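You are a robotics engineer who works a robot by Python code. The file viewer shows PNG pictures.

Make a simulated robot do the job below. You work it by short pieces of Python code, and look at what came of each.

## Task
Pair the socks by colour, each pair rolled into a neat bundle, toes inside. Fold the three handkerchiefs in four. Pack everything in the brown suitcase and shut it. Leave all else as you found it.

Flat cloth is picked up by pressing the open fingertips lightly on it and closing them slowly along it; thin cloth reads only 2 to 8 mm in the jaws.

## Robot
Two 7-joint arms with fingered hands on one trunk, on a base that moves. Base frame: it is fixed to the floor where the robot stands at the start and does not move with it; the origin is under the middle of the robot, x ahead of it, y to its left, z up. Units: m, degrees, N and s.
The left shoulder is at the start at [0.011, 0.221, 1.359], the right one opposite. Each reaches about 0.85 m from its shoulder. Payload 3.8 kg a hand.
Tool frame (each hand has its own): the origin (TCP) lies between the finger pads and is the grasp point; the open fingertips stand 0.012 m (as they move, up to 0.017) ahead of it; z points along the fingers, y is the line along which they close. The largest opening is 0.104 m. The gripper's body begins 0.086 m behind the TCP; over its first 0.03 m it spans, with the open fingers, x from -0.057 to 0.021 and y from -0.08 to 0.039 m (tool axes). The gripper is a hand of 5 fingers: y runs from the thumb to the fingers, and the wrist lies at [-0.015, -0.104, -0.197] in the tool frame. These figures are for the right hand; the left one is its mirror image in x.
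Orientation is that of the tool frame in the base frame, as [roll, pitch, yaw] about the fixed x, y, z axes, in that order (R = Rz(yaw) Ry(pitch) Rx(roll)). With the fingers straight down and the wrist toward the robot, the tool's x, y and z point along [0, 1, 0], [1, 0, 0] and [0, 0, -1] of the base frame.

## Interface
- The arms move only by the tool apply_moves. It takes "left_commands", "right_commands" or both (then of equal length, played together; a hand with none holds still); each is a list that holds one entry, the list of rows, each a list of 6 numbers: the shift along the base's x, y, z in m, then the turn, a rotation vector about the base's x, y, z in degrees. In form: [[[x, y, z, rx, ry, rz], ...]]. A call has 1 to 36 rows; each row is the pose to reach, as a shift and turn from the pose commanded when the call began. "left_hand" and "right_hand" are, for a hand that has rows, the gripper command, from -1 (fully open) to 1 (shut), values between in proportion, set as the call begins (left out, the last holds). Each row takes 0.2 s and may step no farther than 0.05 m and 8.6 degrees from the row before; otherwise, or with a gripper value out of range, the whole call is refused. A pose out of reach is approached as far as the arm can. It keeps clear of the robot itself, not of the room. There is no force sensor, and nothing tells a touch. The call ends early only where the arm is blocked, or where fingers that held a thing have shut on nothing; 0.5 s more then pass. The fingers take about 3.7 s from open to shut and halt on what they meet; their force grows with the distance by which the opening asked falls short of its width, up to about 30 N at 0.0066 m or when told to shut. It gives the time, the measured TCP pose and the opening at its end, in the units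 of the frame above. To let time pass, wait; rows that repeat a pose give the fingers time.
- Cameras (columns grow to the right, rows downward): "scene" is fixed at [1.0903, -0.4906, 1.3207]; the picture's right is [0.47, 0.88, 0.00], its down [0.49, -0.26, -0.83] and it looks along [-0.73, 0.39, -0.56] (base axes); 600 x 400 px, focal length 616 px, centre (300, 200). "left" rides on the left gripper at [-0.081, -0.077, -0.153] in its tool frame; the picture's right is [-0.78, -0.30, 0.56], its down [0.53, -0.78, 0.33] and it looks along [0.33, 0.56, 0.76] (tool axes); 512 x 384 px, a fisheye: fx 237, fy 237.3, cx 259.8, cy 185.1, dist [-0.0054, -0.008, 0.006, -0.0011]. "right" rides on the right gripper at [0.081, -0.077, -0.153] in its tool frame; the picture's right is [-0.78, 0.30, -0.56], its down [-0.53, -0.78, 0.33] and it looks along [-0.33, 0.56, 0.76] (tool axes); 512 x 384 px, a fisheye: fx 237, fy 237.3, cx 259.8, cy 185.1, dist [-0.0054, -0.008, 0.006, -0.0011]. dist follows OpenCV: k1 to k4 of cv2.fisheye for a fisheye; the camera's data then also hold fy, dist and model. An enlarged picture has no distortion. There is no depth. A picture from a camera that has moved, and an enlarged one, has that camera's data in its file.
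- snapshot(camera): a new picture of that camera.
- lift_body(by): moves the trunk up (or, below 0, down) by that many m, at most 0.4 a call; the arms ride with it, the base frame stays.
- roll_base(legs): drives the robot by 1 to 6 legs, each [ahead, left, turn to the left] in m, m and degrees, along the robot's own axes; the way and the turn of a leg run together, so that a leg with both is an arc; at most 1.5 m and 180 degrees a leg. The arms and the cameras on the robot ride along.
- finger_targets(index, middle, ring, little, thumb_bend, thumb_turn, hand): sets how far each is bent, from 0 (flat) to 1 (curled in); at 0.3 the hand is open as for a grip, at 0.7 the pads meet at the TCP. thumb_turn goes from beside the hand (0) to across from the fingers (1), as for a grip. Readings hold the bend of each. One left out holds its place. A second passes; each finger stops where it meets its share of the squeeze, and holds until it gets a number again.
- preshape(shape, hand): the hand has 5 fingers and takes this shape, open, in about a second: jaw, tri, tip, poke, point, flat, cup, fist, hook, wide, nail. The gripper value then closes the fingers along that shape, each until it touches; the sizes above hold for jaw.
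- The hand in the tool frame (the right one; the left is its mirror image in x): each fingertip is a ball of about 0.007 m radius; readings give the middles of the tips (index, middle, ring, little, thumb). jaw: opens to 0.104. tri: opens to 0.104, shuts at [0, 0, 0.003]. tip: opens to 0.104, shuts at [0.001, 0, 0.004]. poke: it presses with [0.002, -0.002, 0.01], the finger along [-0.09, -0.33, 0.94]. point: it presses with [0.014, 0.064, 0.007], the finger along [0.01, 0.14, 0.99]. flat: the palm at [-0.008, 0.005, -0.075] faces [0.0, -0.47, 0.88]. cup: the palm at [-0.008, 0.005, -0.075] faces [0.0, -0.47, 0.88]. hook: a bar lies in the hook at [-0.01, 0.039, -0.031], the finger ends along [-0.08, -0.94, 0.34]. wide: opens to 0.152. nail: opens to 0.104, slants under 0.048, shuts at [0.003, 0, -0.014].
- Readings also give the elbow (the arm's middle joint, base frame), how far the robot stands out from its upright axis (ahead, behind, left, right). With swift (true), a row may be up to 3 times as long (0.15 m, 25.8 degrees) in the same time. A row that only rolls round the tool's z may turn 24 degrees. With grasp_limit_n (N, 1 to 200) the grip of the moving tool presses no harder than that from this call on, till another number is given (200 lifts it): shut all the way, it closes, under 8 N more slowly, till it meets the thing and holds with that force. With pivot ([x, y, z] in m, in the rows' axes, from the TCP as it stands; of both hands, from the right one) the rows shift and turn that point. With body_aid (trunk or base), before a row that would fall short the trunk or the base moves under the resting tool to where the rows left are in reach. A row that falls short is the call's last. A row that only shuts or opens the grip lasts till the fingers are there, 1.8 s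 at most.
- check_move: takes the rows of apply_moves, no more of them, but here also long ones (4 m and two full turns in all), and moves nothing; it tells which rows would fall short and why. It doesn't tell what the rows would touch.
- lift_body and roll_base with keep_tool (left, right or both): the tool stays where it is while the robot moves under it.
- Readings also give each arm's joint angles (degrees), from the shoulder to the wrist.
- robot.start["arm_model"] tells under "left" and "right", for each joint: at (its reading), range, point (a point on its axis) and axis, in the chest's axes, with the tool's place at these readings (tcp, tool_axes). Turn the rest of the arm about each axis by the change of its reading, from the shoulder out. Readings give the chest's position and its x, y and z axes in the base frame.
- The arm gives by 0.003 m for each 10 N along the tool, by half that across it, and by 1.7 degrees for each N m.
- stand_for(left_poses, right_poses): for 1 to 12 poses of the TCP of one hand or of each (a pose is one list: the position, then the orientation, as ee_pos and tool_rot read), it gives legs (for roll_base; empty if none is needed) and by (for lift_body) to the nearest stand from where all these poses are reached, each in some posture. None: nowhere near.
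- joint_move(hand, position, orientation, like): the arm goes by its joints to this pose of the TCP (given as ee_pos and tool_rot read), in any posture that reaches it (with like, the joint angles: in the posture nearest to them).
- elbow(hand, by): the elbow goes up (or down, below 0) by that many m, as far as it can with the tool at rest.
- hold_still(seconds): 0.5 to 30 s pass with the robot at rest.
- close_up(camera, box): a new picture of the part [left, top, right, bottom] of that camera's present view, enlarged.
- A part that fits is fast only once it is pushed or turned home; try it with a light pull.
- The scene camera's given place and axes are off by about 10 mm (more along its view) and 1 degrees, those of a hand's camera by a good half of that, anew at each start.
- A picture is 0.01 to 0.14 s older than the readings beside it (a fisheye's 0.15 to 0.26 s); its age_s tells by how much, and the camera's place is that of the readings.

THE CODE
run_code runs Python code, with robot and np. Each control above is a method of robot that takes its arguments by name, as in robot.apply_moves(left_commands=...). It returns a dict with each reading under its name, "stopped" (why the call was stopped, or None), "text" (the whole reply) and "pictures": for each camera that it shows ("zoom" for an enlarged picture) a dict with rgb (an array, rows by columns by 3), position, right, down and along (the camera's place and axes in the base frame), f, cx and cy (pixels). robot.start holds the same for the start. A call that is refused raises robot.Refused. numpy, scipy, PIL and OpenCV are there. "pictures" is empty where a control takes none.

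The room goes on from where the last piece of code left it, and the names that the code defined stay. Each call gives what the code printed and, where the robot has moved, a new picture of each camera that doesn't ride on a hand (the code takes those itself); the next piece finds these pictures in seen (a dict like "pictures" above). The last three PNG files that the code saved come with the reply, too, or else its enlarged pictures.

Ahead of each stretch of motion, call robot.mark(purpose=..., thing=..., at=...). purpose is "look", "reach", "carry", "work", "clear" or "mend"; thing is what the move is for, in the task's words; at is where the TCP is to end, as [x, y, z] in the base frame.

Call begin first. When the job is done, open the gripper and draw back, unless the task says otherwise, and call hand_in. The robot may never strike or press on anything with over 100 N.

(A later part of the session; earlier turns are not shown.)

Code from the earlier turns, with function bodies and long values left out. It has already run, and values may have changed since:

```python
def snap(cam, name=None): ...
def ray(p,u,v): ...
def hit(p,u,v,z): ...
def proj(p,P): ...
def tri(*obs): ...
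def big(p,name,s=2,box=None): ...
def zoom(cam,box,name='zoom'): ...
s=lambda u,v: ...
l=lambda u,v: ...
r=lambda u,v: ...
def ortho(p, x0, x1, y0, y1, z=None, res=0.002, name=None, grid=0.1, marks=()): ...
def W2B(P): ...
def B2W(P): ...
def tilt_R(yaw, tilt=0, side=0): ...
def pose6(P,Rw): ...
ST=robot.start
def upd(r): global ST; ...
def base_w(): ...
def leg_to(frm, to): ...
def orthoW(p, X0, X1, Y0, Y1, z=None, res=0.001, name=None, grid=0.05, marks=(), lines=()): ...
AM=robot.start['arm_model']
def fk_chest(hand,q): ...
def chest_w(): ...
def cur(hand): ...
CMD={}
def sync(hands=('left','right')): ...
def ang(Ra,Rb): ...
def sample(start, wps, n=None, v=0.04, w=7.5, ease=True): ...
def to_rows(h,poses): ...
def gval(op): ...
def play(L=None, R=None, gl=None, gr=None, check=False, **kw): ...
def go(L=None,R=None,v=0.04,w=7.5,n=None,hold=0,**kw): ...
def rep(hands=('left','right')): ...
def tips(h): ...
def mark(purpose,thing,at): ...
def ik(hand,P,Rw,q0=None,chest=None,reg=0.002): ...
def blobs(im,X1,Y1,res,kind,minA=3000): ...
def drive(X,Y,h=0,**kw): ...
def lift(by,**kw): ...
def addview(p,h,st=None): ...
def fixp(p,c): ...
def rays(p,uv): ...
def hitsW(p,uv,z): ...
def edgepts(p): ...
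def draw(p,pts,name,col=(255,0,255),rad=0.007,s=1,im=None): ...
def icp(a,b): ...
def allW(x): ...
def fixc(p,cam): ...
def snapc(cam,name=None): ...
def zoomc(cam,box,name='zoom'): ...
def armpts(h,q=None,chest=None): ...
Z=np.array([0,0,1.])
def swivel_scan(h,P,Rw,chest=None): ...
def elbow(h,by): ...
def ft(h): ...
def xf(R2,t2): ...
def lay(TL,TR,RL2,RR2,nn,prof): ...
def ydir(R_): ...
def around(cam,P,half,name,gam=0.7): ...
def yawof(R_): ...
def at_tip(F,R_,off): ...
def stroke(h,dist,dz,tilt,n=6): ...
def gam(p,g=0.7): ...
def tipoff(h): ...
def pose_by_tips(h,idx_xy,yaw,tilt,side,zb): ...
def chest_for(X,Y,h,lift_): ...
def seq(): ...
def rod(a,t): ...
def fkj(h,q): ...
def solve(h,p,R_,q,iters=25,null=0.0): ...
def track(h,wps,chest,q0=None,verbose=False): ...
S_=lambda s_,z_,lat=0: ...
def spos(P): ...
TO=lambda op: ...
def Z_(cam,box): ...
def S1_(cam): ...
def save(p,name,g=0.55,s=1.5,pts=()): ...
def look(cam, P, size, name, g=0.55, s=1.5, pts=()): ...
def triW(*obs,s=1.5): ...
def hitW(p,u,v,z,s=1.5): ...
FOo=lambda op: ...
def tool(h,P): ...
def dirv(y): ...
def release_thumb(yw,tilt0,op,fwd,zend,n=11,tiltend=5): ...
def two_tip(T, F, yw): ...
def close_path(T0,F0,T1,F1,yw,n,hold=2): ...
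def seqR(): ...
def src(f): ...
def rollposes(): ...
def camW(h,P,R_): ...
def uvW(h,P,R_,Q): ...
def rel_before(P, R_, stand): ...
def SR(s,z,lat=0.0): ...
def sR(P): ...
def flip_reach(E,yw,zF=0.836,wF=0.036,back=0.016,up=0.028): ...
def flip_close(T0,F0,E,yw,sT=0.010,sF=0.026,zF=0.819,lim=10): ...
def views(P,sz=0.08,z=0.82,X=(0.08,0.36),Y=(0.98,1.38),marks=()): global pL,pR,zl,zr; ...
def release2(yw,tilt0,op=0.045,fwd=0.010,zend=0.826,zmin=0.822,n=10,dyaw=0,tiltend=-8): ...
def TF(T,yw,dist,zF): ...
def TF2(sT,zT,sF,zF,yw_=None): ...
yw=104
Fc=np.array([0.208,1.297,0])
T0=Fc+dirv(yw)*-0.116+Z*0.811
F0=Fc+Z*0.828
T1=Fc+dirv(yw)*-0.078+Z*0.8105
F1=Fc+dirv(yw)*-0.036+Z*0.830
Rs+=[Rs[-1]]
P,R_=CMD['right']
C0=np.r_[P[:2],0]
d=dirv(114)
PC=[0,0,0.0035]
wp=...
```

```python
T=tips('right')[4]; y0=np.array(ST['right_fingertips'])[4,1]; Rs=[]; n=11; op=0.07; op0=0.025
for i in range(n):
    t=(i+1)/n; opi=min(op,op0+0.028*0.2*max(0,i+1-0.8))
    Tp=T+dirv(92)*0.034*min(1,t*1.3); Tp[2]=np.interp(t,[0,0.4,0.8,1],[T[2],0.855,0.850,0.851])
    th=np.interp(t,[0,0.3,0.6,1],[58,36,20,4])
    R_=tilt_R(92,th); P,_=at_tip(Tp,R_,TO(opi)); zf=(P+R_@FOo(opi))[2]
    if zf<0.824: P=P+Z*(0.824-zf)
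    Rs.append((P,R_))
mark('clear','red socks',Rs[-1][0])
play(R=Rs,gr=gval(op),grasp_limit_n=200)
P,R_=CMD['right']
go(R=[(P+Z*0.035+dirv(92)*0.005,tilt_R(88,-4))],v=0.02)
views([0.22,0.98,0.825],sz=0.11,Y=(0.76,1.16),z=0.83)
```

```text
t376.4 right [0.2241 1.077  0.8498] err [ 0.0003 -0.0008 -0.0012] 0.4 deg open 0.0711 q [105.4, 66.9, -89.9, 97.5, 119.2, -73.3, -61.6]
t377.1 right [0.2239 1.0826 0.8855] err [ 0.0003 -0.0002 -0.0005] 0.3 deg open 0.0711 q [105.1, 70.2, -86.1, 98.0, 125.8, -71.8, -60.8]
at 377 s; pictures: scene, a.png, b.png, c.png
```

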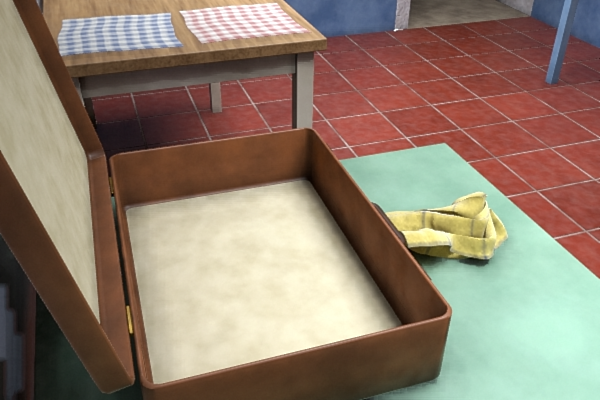

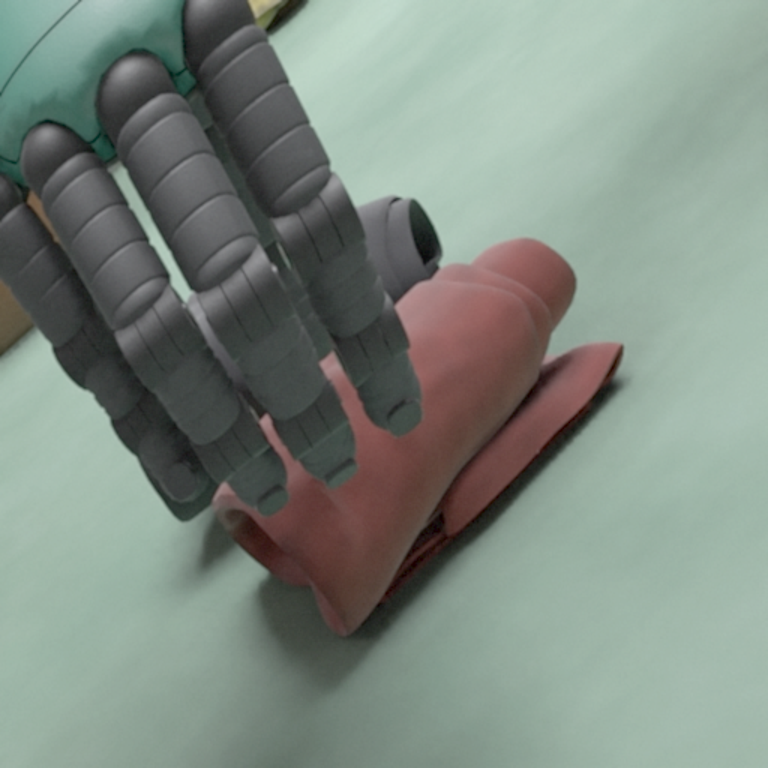

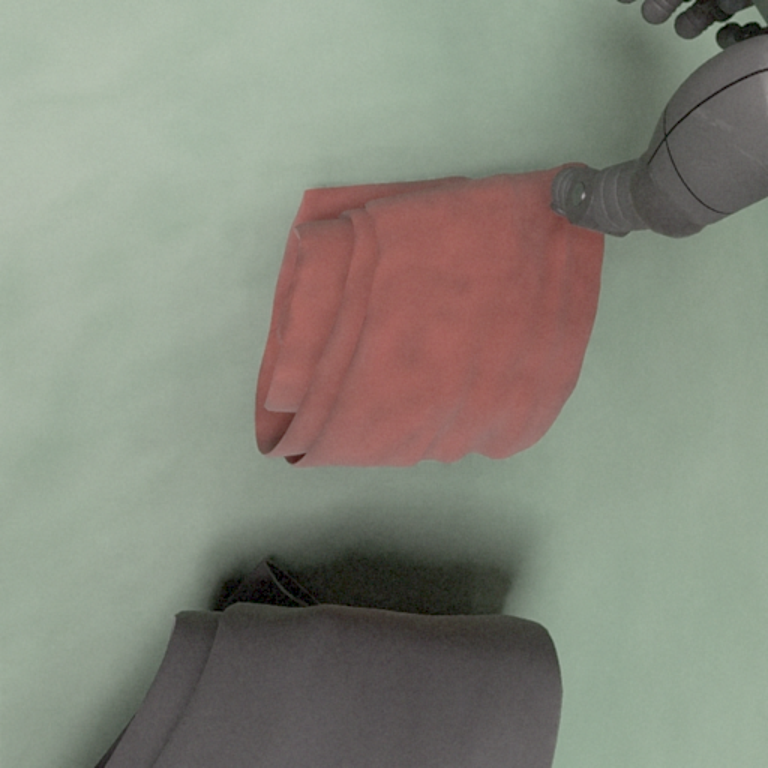

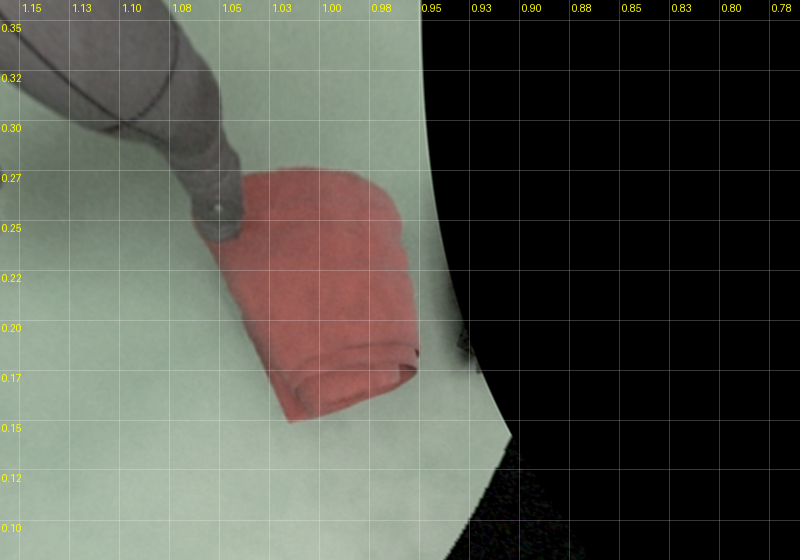

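```python
for h in ('left','right'):
    m=AM[h]; print(h,{k:np.round(np.array(v),4).tolist() for k,v in m.items()})
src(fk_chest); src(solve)
print(ST['stands out'],ST['trunk travel left (down, up)'],chest_w()[0],base_w())
```

```text
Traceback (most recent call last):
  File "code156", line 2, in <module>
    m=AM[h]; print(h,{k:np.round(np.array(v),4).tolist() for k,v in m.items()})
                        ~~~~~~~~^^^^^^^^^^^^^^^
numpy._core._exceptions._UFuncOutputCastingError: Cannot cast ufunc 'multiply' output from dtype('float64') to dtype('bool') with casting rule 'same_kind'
at 377 s; pictures: none, as the robot has not moved
```

```python
print(AM['right']); print(AM['left']['range'],AM['left']['axis'],AM['left']['at'])
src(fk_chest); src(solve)
print(ST['stands out'],ST['trunk travel left (down, up)'],chest_w()[0],base_w())
for h in ('left','right'):
    q=np.array(ST[h+'_joint angles']); P=fk_chest(h,q)[2]; print(h,np.round(P,3).tolist(),np.linalg.norm(P[3]-P[1]),np.linalg.norm(P[5]-P[3]))
    for q4 in (2,20,40,90,130,144):
        q[3]=q4; P=fk_chest(h,q)[2]; print(q4,round(np.linalg.norm(P[5]-P[1]),3),end='; ')
```

```text
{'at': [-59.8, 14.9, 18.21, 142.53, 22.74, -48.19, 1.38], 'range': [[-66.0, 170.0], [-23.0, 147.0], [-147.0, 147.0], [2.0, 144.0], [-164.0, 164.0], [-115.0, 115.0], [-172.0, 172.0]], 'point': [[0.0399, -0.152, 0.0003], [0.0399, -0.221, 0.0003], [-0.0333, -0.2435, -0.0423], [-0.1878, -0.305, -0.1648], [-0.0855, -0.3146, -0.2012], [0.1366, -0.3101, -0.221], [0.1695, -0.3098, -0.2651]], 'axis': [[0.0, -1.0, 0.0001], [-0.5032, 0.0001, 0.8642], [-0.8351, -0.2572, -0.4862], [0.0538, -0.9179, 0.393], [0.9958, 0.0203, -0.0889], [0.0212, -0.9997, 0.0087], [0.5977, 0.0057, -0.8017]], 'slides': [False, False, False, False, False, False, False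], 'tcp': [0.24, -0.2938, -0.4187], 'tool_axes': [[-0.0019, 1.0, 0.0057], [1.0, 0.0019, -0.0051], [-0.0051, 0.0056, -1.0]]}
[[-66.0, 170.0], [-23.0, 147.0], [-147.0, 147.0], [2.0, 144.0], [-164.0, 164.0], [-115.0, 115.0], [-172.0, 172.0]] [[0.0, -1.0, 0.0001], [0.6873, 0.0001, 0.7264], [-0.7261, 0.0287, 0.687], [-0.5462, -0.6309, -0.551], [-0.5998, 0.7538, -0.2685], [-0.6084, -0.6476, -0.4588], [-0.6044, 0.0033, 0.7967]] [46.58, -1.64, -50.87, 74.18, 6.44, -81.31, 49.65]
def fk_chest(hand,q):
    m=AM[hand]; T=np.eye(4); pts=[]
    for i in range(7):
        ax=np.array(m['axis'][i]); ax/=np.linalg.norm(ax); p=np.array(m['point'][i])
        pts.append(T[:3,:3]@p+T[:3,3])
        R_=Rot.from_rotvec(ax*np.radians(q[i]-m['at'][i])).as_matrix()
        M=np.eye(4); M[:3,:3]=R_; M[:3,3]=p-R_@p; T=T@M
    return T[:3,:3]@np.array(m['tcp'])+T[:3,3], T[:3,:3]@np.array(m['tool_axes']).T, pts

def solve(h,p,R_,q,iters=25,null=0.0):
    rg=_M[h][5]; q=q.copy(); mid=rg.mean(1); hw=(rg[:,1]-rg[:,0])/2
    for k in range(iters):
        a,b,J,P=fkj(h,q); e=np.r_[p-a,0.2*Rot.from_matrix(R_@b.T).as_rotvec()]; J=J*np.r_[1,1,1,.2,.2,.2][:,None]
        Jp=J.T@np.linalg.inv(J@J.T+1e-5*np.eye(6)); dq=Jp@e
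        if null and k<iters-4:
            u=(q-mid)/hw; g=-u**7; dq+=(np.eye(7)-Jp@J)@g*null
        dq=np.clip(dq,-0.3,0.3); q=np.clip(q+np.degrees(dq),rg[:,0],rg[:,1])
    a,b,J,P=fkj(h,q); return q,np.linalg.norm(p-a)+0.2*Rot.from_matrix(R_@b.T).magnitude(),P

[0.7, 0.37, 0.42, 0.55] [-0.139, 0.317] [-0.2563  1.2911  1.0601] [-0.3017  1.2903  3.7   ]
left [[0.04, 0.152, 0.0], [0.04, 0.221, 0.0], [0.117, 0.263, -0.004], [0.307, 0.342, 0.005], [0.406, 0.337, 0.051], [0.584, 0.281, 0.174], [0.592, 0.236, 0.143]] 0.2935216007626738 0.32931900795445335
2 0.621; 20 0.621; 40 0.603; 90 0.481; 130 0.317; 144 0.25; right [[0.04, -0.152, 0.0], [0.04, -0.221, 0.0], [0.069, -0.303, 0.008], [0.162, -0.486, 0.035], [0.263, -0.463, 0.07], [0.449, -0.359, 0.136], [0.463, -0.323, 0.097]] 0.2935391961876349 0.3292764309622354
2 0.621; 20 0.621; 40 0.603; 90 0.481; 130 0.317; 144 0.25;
at 377 s; pictures: none, as the robot has not moved
```

```python
def solve_sw(h,P,Rw,chest,sw,q0=None):
    # IK with a chosen elbow swivel: sw=0 elbow straight down, 90 straight out
    c,Rc=chest; s=1 if h=='left' else -1
    S=c+Rc@np.array([0.04,0.221*s,0]); Wr=np.array(P)+Rw@np.array([0.015*s,-0.104,-0.197]); u=Wr-S; D=np.linalg.norm(u); u/=D
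    if D>0.618 or D<0.255: return None,None,D
    a=(0.2935**2-0.3293**2+D*D)/(2*D); r=np.sqrt(max(0.2935**2-a*a,0))
    dn=-Z+u*(Z@u); dn/=np.linalg.norm(dn); ot=np.cross(u,dn)*s
    E=S+u*a+r*(dn*np.cos(np.radians(sw))+ot*np.sin(np.radians(sw)))
    fa=(Wr-E)/np.linalg.norm(Wr-E); j7=Rw@np.array([0,0.598,0.802]); j6=np.degrees(np.arccos(fa@j7))
    return E,j6,D
def report(h,poses,chest,sw):
    out=[]
    for P,R_ in poses:
        E,j6,D=solve_sw(h,P,R_,chest,sw)
        out.append('D%.2f'%D+('' if E is None else ' E(%.2f,%.2f,%.2f) j6 %d'%(*E,j6)))
    return ' | '.join(out)
def foldposes(Y,x0=0.045,x1=0.19,yaw=0): return [(np.array([x0,Y,0.81]),tilt_R(yaw,0)),(np.array([x0+0.02,Y,0.94]),tilt_R(yaw,10)),(np.array([x1,Y,0.83]),tilt_R(yaw,48))]
for st in [(-0.32,1.36,5,-0.1),(-0.36,1.36,8,-0.15),(-0.36,1.36,8,-0.2),(-0.33,1.38,8,-0.12),(-0.36,1.34,12,-0.15)]:
    ch=chest_for(*st); print(st)
    print('  L',report('left',foldposes(1.65),ch,20)); print('  R',report('right',foldposes(1.39),ch,55))
print(solve_sw('left',*cur('left'),chest_w(),60),B2W(ST['left_elbow']))
print(robot.start['text'][:1800])
```

```text
(-0.32, 1.36, 5, -0.1)
  L D0.37 E(-0.39,1.65,0.98) j6 58 | D0.34 E(-0.28,1.68,0.98) j6 94 | D0.63
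  R D0.41 E(-0.10,1.05,1.04) j6 80 | D0.38 E(-0.06,1.06,1.08) j6 97 | D0.63
(-0.36, 1.36, 8, -0.15)
  L D0.37 E(-0.38,1.67,0.92) j6 67 | D0.37 E(-0.26,1.69,0.95) j6 101 | D0.65
  R D0.38 E(-0.11,1.05,1.00) j6 85 | D0.37 E(-0.06,1.07,1.04) j6 102 | D0.63
(-0.36, 1.36, 8, -0.2)
  L D0.33 E(-0.36,1.67,0.87) j6 77 | D0.35 E(-0.23,1.70,0.91) j6 110 | D0.63
  R D0.35 E(-0.08,1.05,0.96) j6 93 | D0.36 E(-0.04,1.08,1.01) j6 110 | D0.60 E(-0.01,1.20,1.06) j6 96
(-0.33, 1.38, 8, -0.12)
  L D0.36 E(-0.38,1.68,0.96) j6 62 | D0.35 E(-0.27,1.70,0.97) j6 97 | D0.63
  R D0.38 E(-0.10,1.05,1.03) j6 82 | D0.35 E(-0.06,1.06,1.06) j6 100 | D0.61 E(-0.01,1.21,1.11) j6 87
(-0.36, 1.34, 12, -0.15)
  L D0.38 E(-0.38,1.65,0.92) j6 67 | D0.39 E(-0.27,1.68,0.96) j6 99 | D0.67
  R D0.38 E(-0.09,1.05,1.00) j6 88 | D0.37 E(-0.04,1.07,1.04) j6 104 | D0.62
(array([0.0162, 1.6631, 1.0018]), np.float64(86.53778664245064), np.float64(0.5736070366243783)) [0.0187 1.6517 0.986 ]
time_s: 0.0
left_ee_pos: [0.5533, -0.0677, 1.0381]
left_tool_rot: [180.0, 0.1, 89.9]
left_opening: 0.1035
left_shape: jaw
left_bend: [0.3, 0.3, 0.3, 0.3, 0.3, 0.97]
left_fingertips: [[-0.0053, 0.058, 0.0029], [0.0109, 0.0593, 0.004], [0.0279, 0.0603, 0.0005], [0.0425, 0.0582, -0.019], [-0.001, -0.0593, 0.0021]]
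left_joint angles: [46.6, -1.6, -50.9, 74.2, 6.4, -81.3, 49.6]
left_elbow: [0.235, 0.19, 1.1709]
right_ee_pos: [0.21, -0.2938, 0.9387]
right_tool_rot: [-179.5, -0.3, 90.1]
right_opening: 0.1038
right_shape: jaw
right_bend: [0.3, 0.3, 0.3, 0.3, 0.3, 0.97]
right_fingertips: [[0.0064, 0.0581, 0.0029], [-0.0104, 0.0589, 0.0044], [-0.028, 0.0585, -0.0001], [-0.043, 0.0567, -0.0192], [-0.0007, -0.0599, 0.0013]]
right_joint angles: [-59.8, 14.9, 18.2, 142.5, 22.7, -48.2, 1.4]
right_elbow: [-0.2169, -0.305, 1.194]
trunk travel left (down, up): [-0.428, 0.028]
robot x, y, heading: [-0.0019, 0.0003, -0.1]
stands out: [0.63, 0.32, 0.29, 0.36]
chest position: [-0.0291, -0.0, 1.3584]
chest axes: [[1.0, 0.0, -0.0029], [0.0, 1.0, 0.0001], [0.0029, -0.0001, 1.0]]
at 377 s; pictures: none, as the robot has not moved
```

```python
mark('reach','white handkerchief',[0.04,1.385,0.90])
drive(-0.33,1.25,0)
lift(0.14)
print(B2W(ST['left_elbow']),B2W(ST['right_elbow']),ST['stands out'])
tl=(np.array([0.25,1.39,0.90]),tilt_R(-35,0)); tr=(np.array([0.05,1.385,0.90]),tilt_R(20,0))
r=go(L=[tl],R=[tr],check=True)
print(track('left',[CMD['left'],tl],chest_w(),verbose=True),track('right',[CMD['right'],tr],chest_w(),verbose=True))
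pL=S1_('left'); pR=S1_('right'); save(pL,'a'); save(pR,'b')
```

```text
base [-0.3311  1.2465  0.1   ]
t378.7 left [0.3129 1.3687 0.9205] err [0. 0. 0.] 0.0 deg open 0.0354 q [86.6, 28.5, -44.5, 56.8, 106.5, -88.2, -65.0]
t378.7 right [0.1826 1.0077 0.885 ] err [0. 0. 0.] 0.0 deg open 0.0711 q [105.0, 70.2, -86.1, 98.0, 125.8, -71.8, -60.9]
chest [-0.3336  1.2466  1.2076] [ 0.9964  0.0008 -0.0846] [-0.28, 0.177]
t381.0 left [0.3127 1.3677 1.0594] err [0. 0. 0.] 0.0 deg open 0.0354 q [89.0, 8.0, -20.0, 13.8, 76.0, -96.1, -85.4]
t381.0 right [0.1826 1.0078 1.0238] err [0. 0. 0.] 0.0 deg open 0.0711 q [62.9, 53.0, -42.5, 84.6, 104.9, -87.6, -58.7]
[-0.0029  1.4986  1.2031] [-0.12    0.8052  1.122 ] [0.7, 0.35, 0.35, 0.52]
every row is in reach
left fingertips at the last pose, as now bent (base frame): [[1.656, -0.273, 0.897], [1.668, -0.285, 0.897], [1.68, -0.296, 0.901], [1.689, -0.308, 0.913], [1.696, -0.24, 0.898]]
right fingertips at the last pose, as now bent (base frame): [[1.717, -0.101, 0.897], [1.7, -0.104, 0.897], [1.684, -0.108, 0.901], [1.67, -0.109, 0.913], [1.695, -0.018, 0.899]]
[0.313 1.368 1.059] [ 90.   9. -30.  12.  86. -95. -86.] 0.0 [-0.    1.5   1.21]
[0.25 1.39 0.9 ] [ 50.  37. -44.  91.  55. -65.  -0.] 0.0 [-0.11  1.63  1.05]
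[0.183 1.008 1.024] [ 68.  56. -51.  85. 110. -84. -60.] 0.0 [-0.12  0.8   1.14]
[0.05  1.385 0.9  ] [ 64.   9. -84. 108.  25. -89.  72.] 0.0 [-0.04  1.01  1.06]
(np.float64(0.0), np.float64(10.0), np.float64(1.05)) (np.float64(0.0), np.float64(22.7), np.float64(1.06))
at 381 s; pictures: scene, a.png, b.png
```

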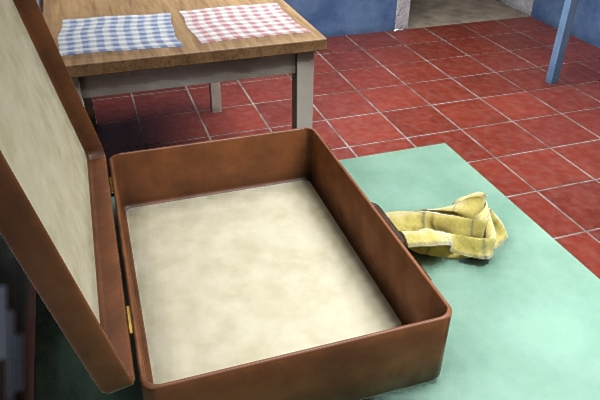

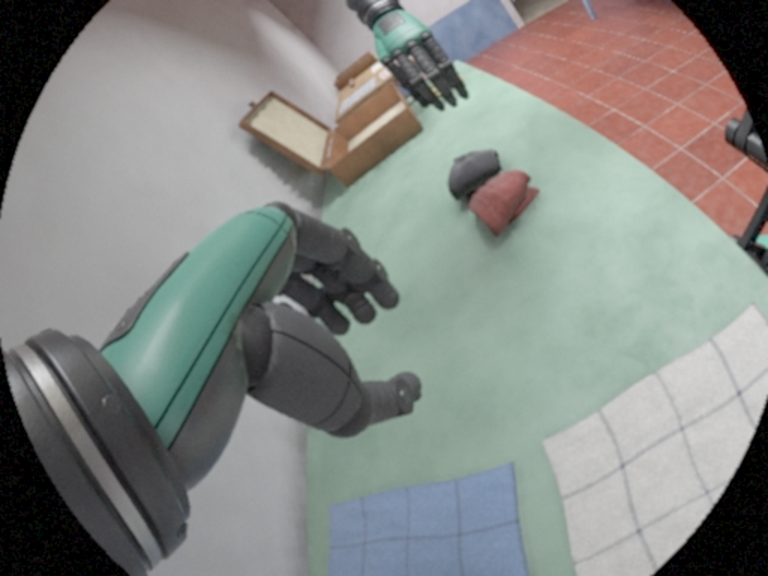

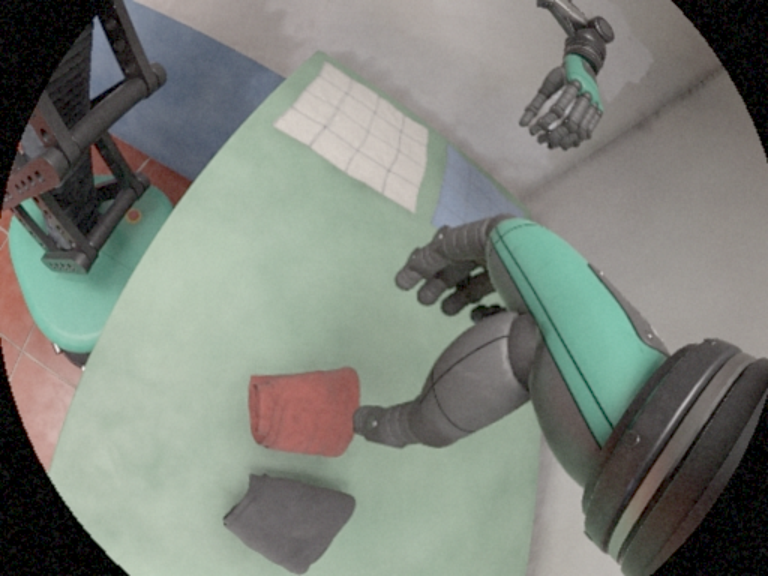

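```python
tl=(np.array([0.275,1.39,0.875]),tilt_R(-35,0)); tr=(np.array([0.05,1.385,0.875]),tilt_R(15,0))
mark('reach','white handkerchief',tr[0])
go(L=[tl],R=[tr],gl=gval(0.026),gr=gval(0.026),v=0.045,w=8)
print(B2W(ST['left_elbow']),B2W(ST['right_elbow']),ST['stands out'])
pL=S1_('left'); pR=S1_('right')
orthoW(gam(pR,0.7),-0.03,0.40,1.28,1.74,z=0.8005,res=0.0006,name='a',grid=0.025)
orthoW(gam(pL,0.7),-0.03,0.40,1.28,1.74,z=0.8005,res=0.0006,name='b',grid=0.025)
save(pR,'c')
```

```text
t383.7 left [0.2748 1.3903 0.8767] err [-0.0002  0.0003  0.0017] 0.5 deg open 0.0246 q [40.2, 19.0, -22.3, 81.7, 39.1, -72.5, -15.8]
t383.7 right [0.0499 1.3851 0.8761] err [-0.0001  0.0001  0.0011] 0.2 deg open 0.0267 q [48.2, 5.5, -75.4, 105.4, 10.7, -93.1, 65.4]
[-0.1104  1.5524  0.9931] [-0.0878  1.0258  0.9969] [0.67, 0.35, 0.38, 0.34]
at 384 s; pictures: scene, a.png, b.png, c.png
```

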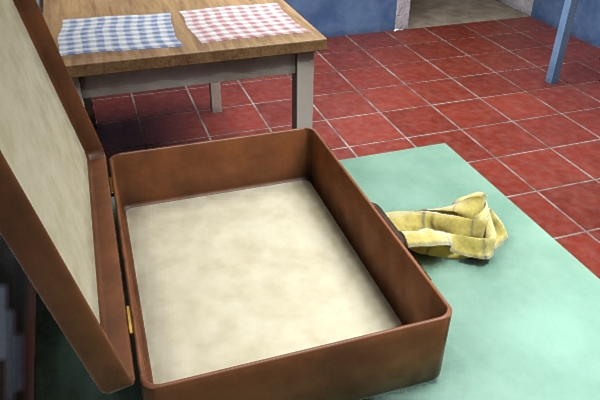

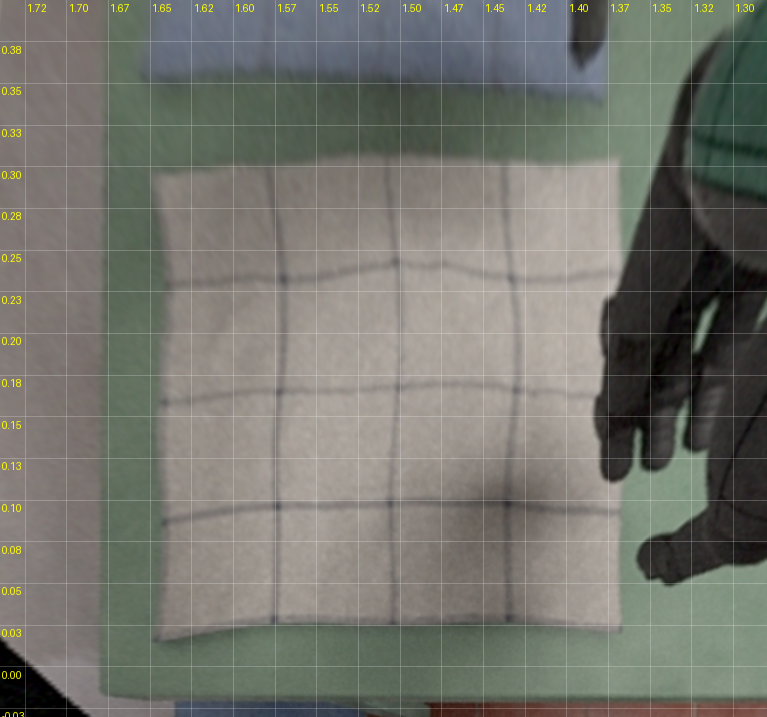

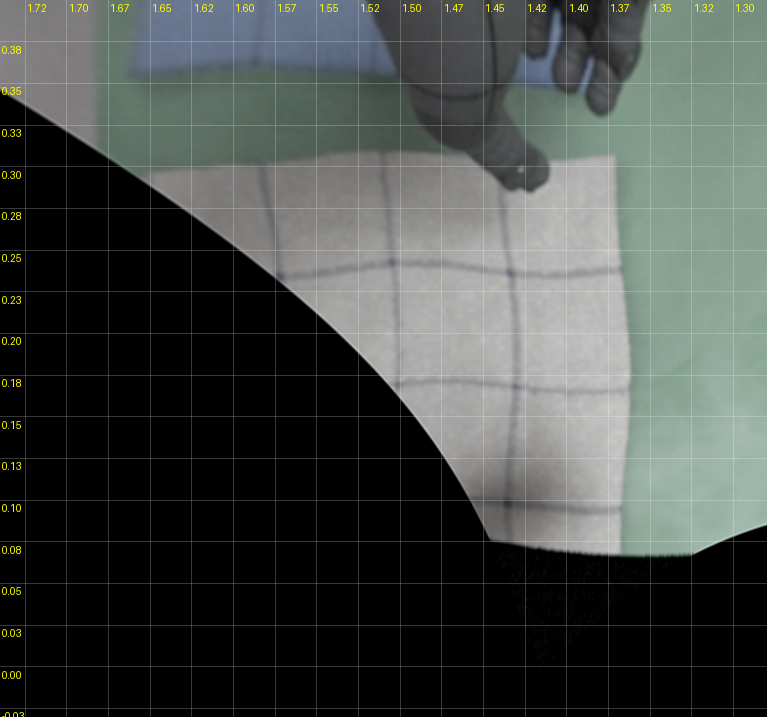

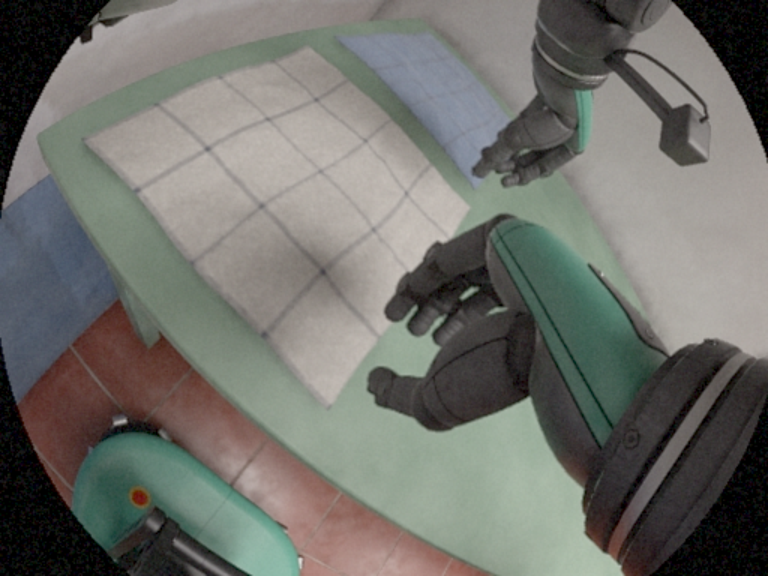

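```python
ZP={'left':0.811,'right':0.807}
def errs(hs=('left','right')):
    for h in hs:
        p,r=cur(h); print(h,'z cmd %.4f meas %.4f'%(CMD[h][0][2],p[2]),'tips z',tips(h)[:,2].round(4),'tool',np.array(ST[h+'_fingertips'])[[0,1,4]].round(4).tolist())
tl=(np.array([0.275,1.397,0.8145]),tilt_R(-35,0)); tr=(np.array([0.045,1.388,0.8105]),tilt_R(15,0))
go(L=[(tl[0]+Z*0.012,tl[1]),tl],R=[(tr[0]+Z*0.012,tr[1]),tr],v=0.016)
errs()
zl=look('left',tl[0],0.05,'a'); zr=look('right',tr[0],0.05,'b')
```

```text
t385.6 left [0.2746 1.3975 0.8154] err [-0.0004  0.0005  0.0009] 0.3 deg open 0.0246 q [37.3, 18.2, -23.0, 75.1, 39.3, -64.9, -20.2]
t385.6 right [0.0446 1.3877 0.8122] err [-0.0004 -0.0003  0.0017] 0.1 deg open 0.0267 q [43.6, 6.3, -79.3, 99.5, 5.6, -85.0, 67.6]
left z cmd 0.8145 meas 0.8154 tips z [0.8106 0.8115 0.816  0.8273 0.8125] tool [[-0.0056, 0.0198, 0.0047], [0.011, 0.0199, 0.0039], [-0.0001, -0.021, 0.0029]]
right z cmd 0.8105 meas 0.8122 tips z [0.8077 0.808  0.8118 0.8244 0.8092] tool [[0.0066, 0.0198, 0.0045], [-0.0113, 0.0203, 0.0041], [-0.0007, -0.0209, 0.003]]
at 386 s; pictures: scene, a.png, b.png
```

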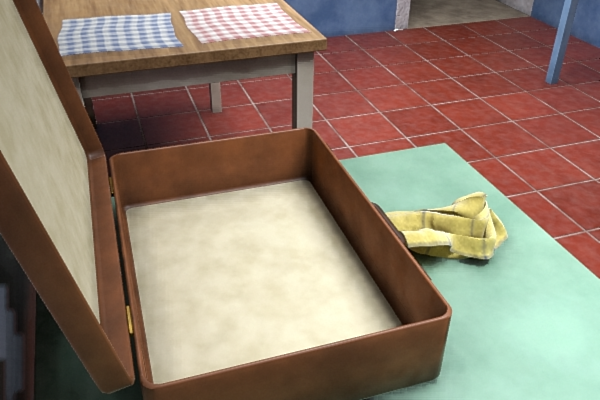

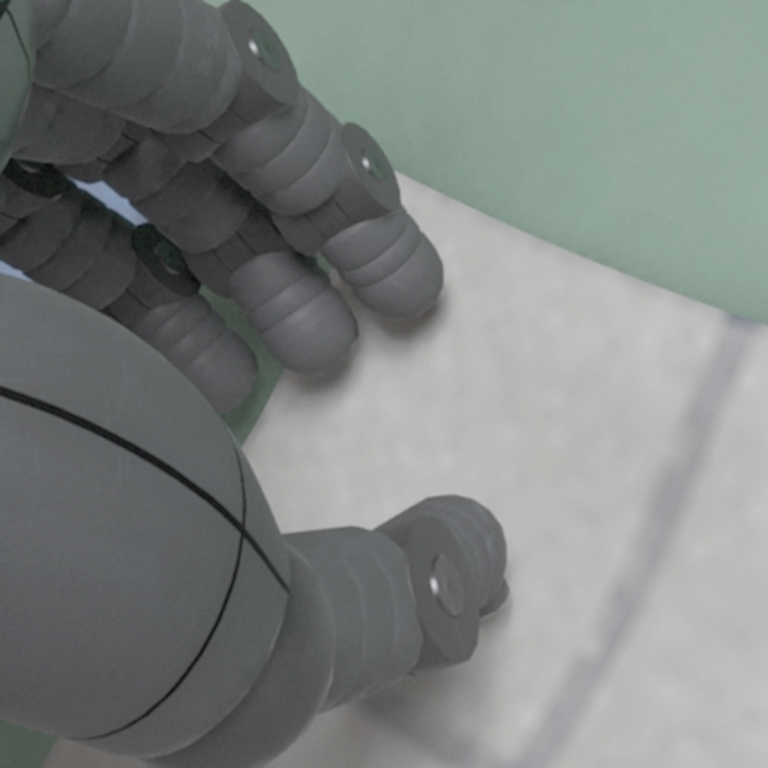

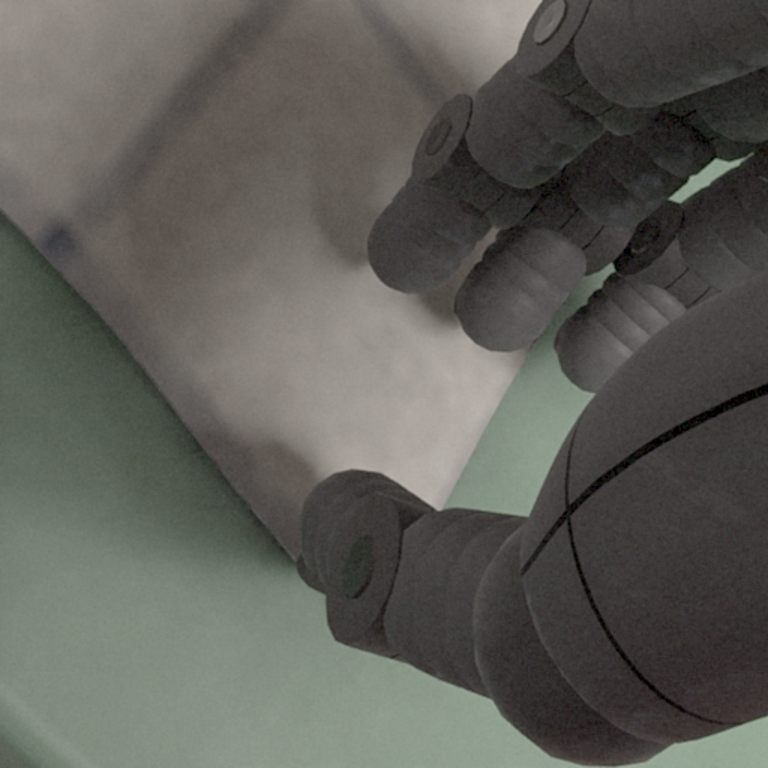

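```python
tl=(np.array([0.275,1.397,0.8115]),tilt_R(-35,-2)); tr=(np.array([0.047,1.3885,0.8075]),tilt_R(15,-2))
play(L=[tl],R=[tr]); errs()
zl=look('left',tl[0],0.05,'a'); zr=look('right',tr[0],0.05,'b')
```

```text
t387.1 left [0.2751 1.3977 0.8128] err [0.0001 0.0007 0.0013] 0.4 deg open 0.0281 q [35.7, 18.5, -22.2, 76.1, 39.9, -62.5, -21.0]
t387.1 right [0.0465 1.3889 0.8096] err [-0.0005  0.0004  0.0021] 0.3 deg open 0.0267 q [44.2, 6.8, -80.9, 99.5, 4.1, -83.9, 69.3]
left z cmd 0.8115 meas 0.8128 tips z [0.8088 0.8097 0.8142 0.8256 0.8098] tool [[-0.0056, 0.0198, 0.0047], [0.011, 0.0199, 0.0039], [0.0003, -0.0212, 0.0022]]
right z cmd 0.8075 meas 0.8096 tips z [0.8057 0.8061 0.8099 0.8225 0.806 ] tool [[0.0066, 0.0198, 0.0045], [-0.0113, 0.0203, 0.0041], [-0.0007, -0.0209, 0.003]]
at 387 s; pictures: scene, a.png, b.png
```

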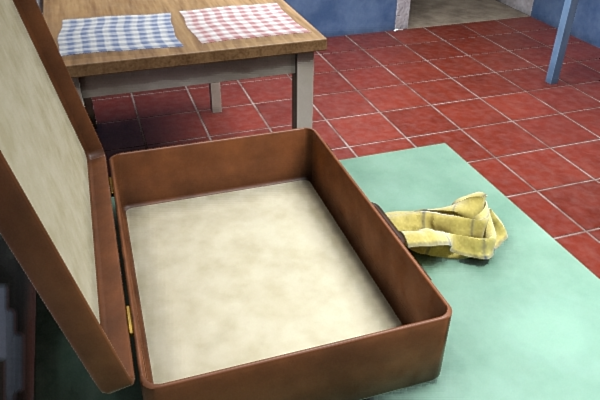

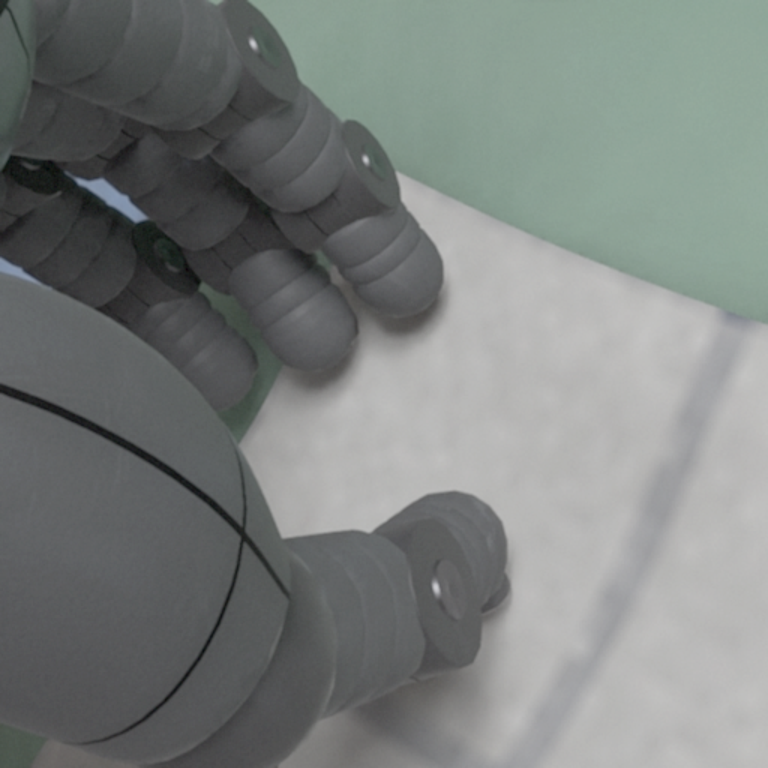

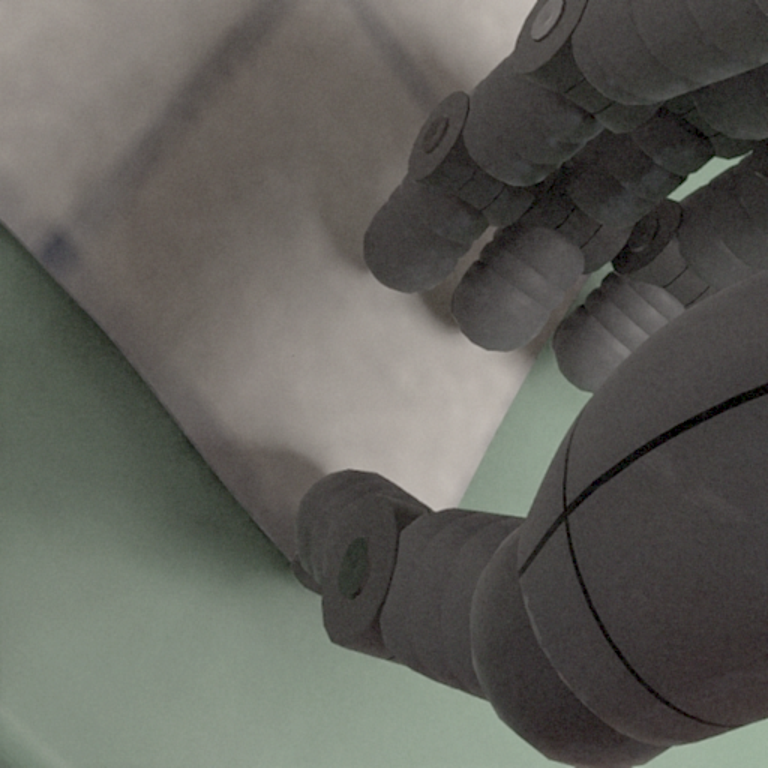

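```python
tl=(np.array([0.275,1.397,0.8108]),tilt_R(-35,-1)); tr=(np.array([0.048,1.389,0.8052]),tilt_R(15,-2))
play(L=[tl],R=[tr]); errs()
mark('work','white handkerchief',tr[0])
play(L=[tl]*6,R=[tr]*6,gl=1,gr=1,grasp_limit_n=10); errs()
zl=look('left',tl[0],0.05,'a'); zr=look('right',tr[0],0.05,'b')
```

```text
t387.8 left [0.2748 1.3974 0.813 ] err [-0.0002  0.0004  0.0022] 0.3 deg open 0.0241 q [36.4, 18.3, -22.5, 75.3, 39.8, -63.4, -20.9]
t387.8 right [0.0467 1.3892 0.8091] err [-0.0013  0.0002  0.0039] 0.3 deg open 0.027 q [44.2, 6.7, -80.8, 99.3, 4.3, -83.6, 69.2]
left z cmd 0.8108 meas 0.8130 tips z [0.8103 0.8095 0.8138 0.8257 0.8104] tool [[-0.0064, 0.0193, 0.0031], [0.011, 0.0199, 0.0039], [-0.0001, -0.0206, 0.0022]]
right z cmd 0.8052 meas 0.8091 tips z [0.8052 0.8056 0.8094 0.822  0.8055] tool [[0.0066, 0.0198, 0.0045], [-0.0113, 0.0203, 0.0041], [-0.0007, -0.0209, 0.003]]
t391.0 left [0.2747 1.3962 0.8134] err [-0.0003 -0.0008  0.0026] 0.5 deg open 0.0 q [36.3, 18.3, -22.6, 75.5, 39.8, -63.2, -20.8]
t391.0 right [0.0469 1.3894 0.8092] err [-0.0011  0.0004  0.004 ] 0.3 deg open 0.0 q [44.2, 6.7, -80.8, 99.3, 4.1, -83.6, 69.3]
left z cmd 0.8108 meas 0.8134 tips z [0.8097 0.8096 0.8125 0.8254 0.8087] tool [[-0.0064, 0.0031, 0.0038], [0.0119, 0.0006, 0.0038], [0.001, -0.0041, 0.0046]]
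right z cmd 0.8052 meas 0.8092 tips z [0.8058 0.8052 0.8098 0.8212 0.8054] tool [[0.0075, 0.0011, 0.0035], [-0.0111, -0.0005, 0.0039], [-0.0009, -0.0038, 0.0037]]
at 391 s; pictures: scene, a.png, b.png
```

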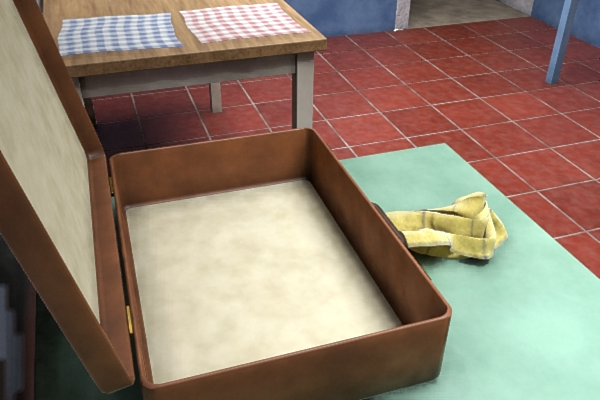

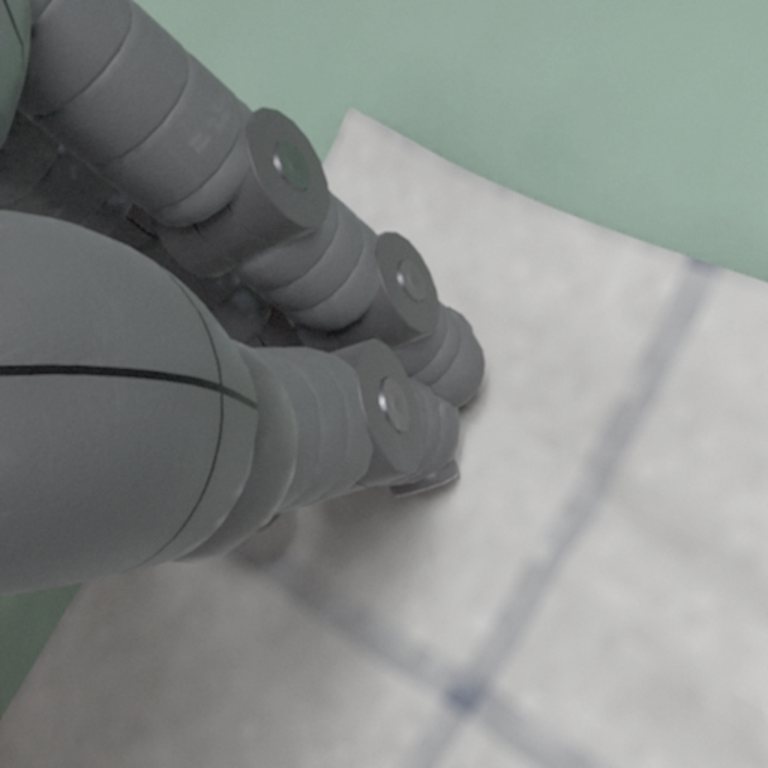

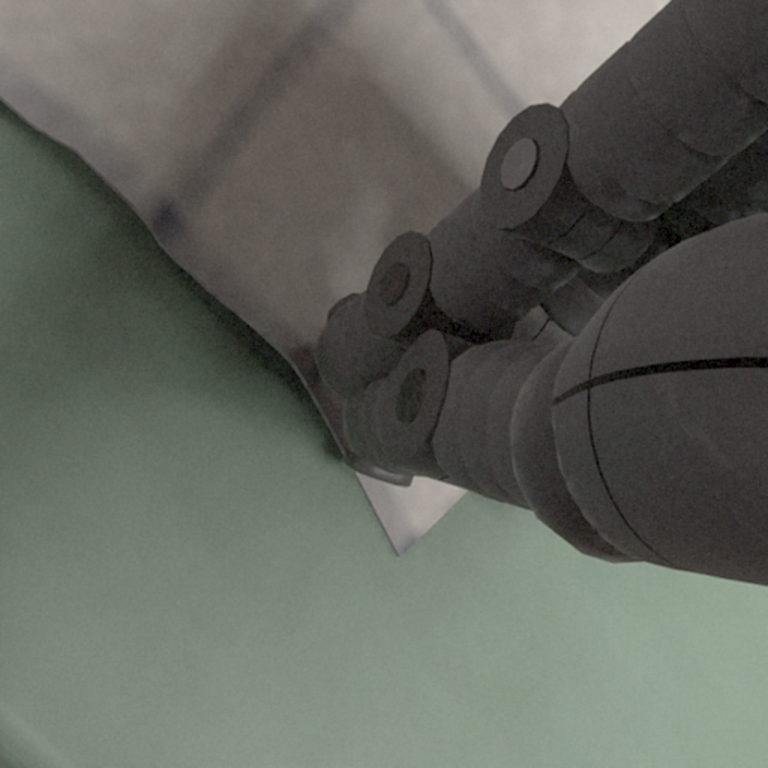

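```python
go(L=[(tl[0]+Z*0.022,tl[1])],R=[(tr[0]+Z*0.024,tr[1])],v=0.01); errs()
zl=look('left',tl[0],0.06,'a'); zr=look('right',tr[0],0.06,'b')
pR=S1_('right'); save(pR,'c')
```

```text
t392.3 left [0.2754 1.3972 0.8333] err [0.0004 0.0002 0.0005] 0.4 deg open 0.0 q [37.2, 18.9, -22.2, 77.9, 39.9, -66.0, -19.3]
t392.3 right [0.0477 1.3891 0.8309] err [-0.0003  0.0001  0.0017] 0.3 deg open 0.0 q [45.1, 6.4, -79.2, 101.7, 5.3, -86.7, 67.9]
left z cmd 0.8328 meas 0.8333 tips z [0.8276 0.829  0.8321 0.8452 0.8294] tool [[-0.0057, 0.0039, 0.0058], [0.0109, 0.0031, 0.0044], [0.0007, -0.006, 0.0038]]
right z cmd 0.8292 meas 0.8309 tips z [0.8274 0.8266 0.8311 0.8421 0.827 ] tool [[0.0068, 0.0027, 0.0036], [-0.0112, 0.0034, 0.0044], [-0.0011, -0.0072, 0.0037]]
at 393 s; pictures: scene, a.png, b.png, c.png
```

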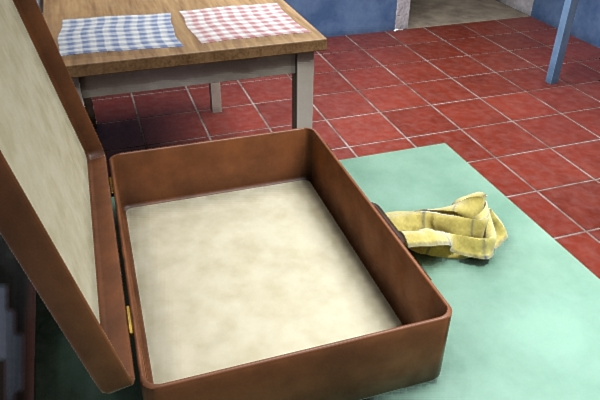

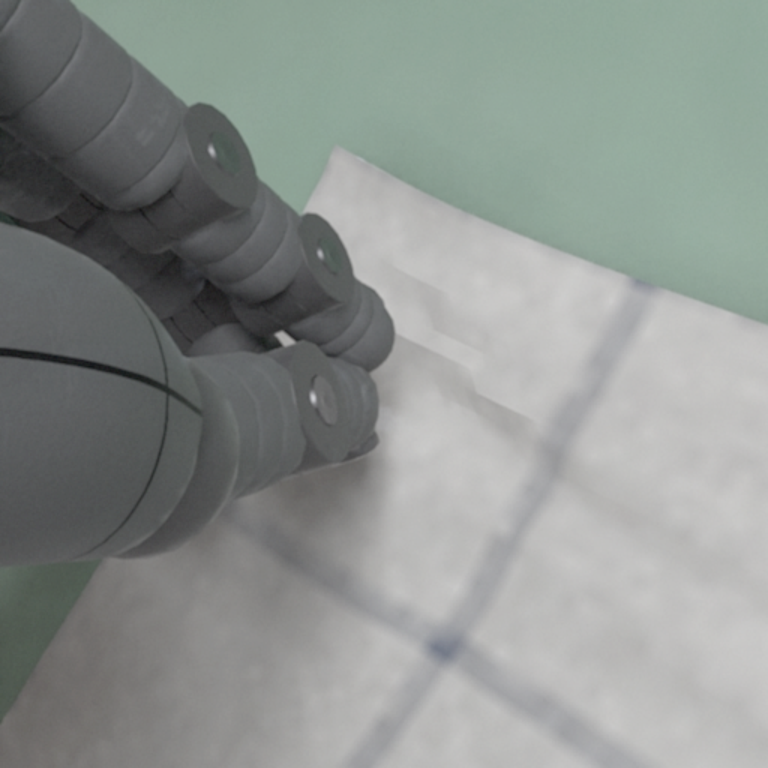

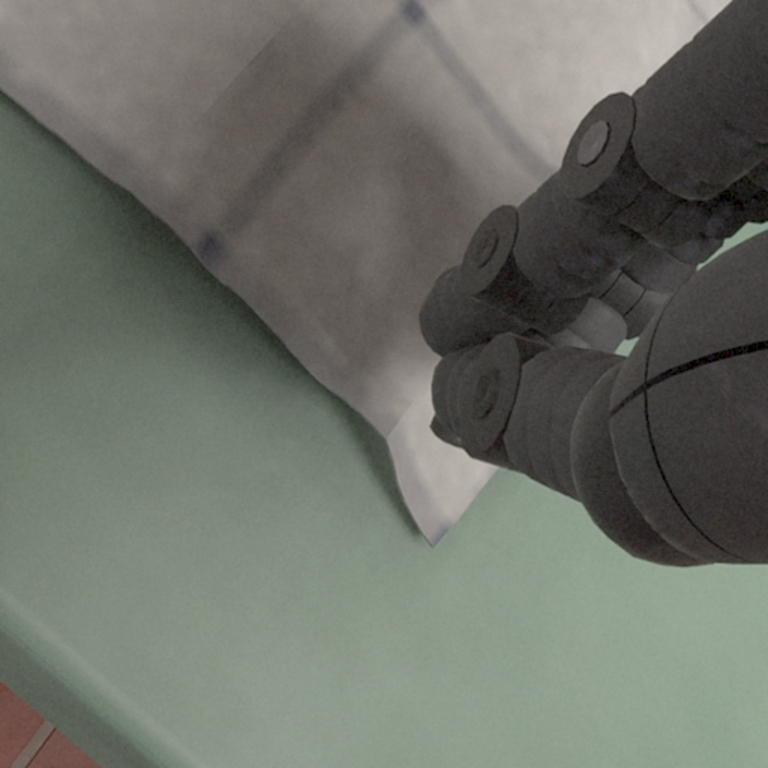

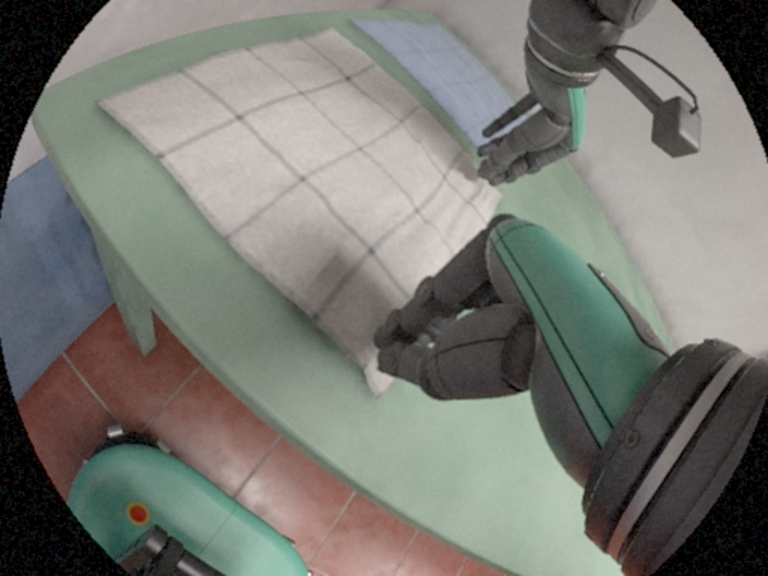

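```python
z1=look('right',tl[0]+Z*0.01,0.06,'a'); z2=look('left',tr[0]+Z*0.01,0.06,'b')
pL=S1_('left'); save(pL,'c')
```

```text
at 396 s; pictures: a.png, b.png, c.png
```

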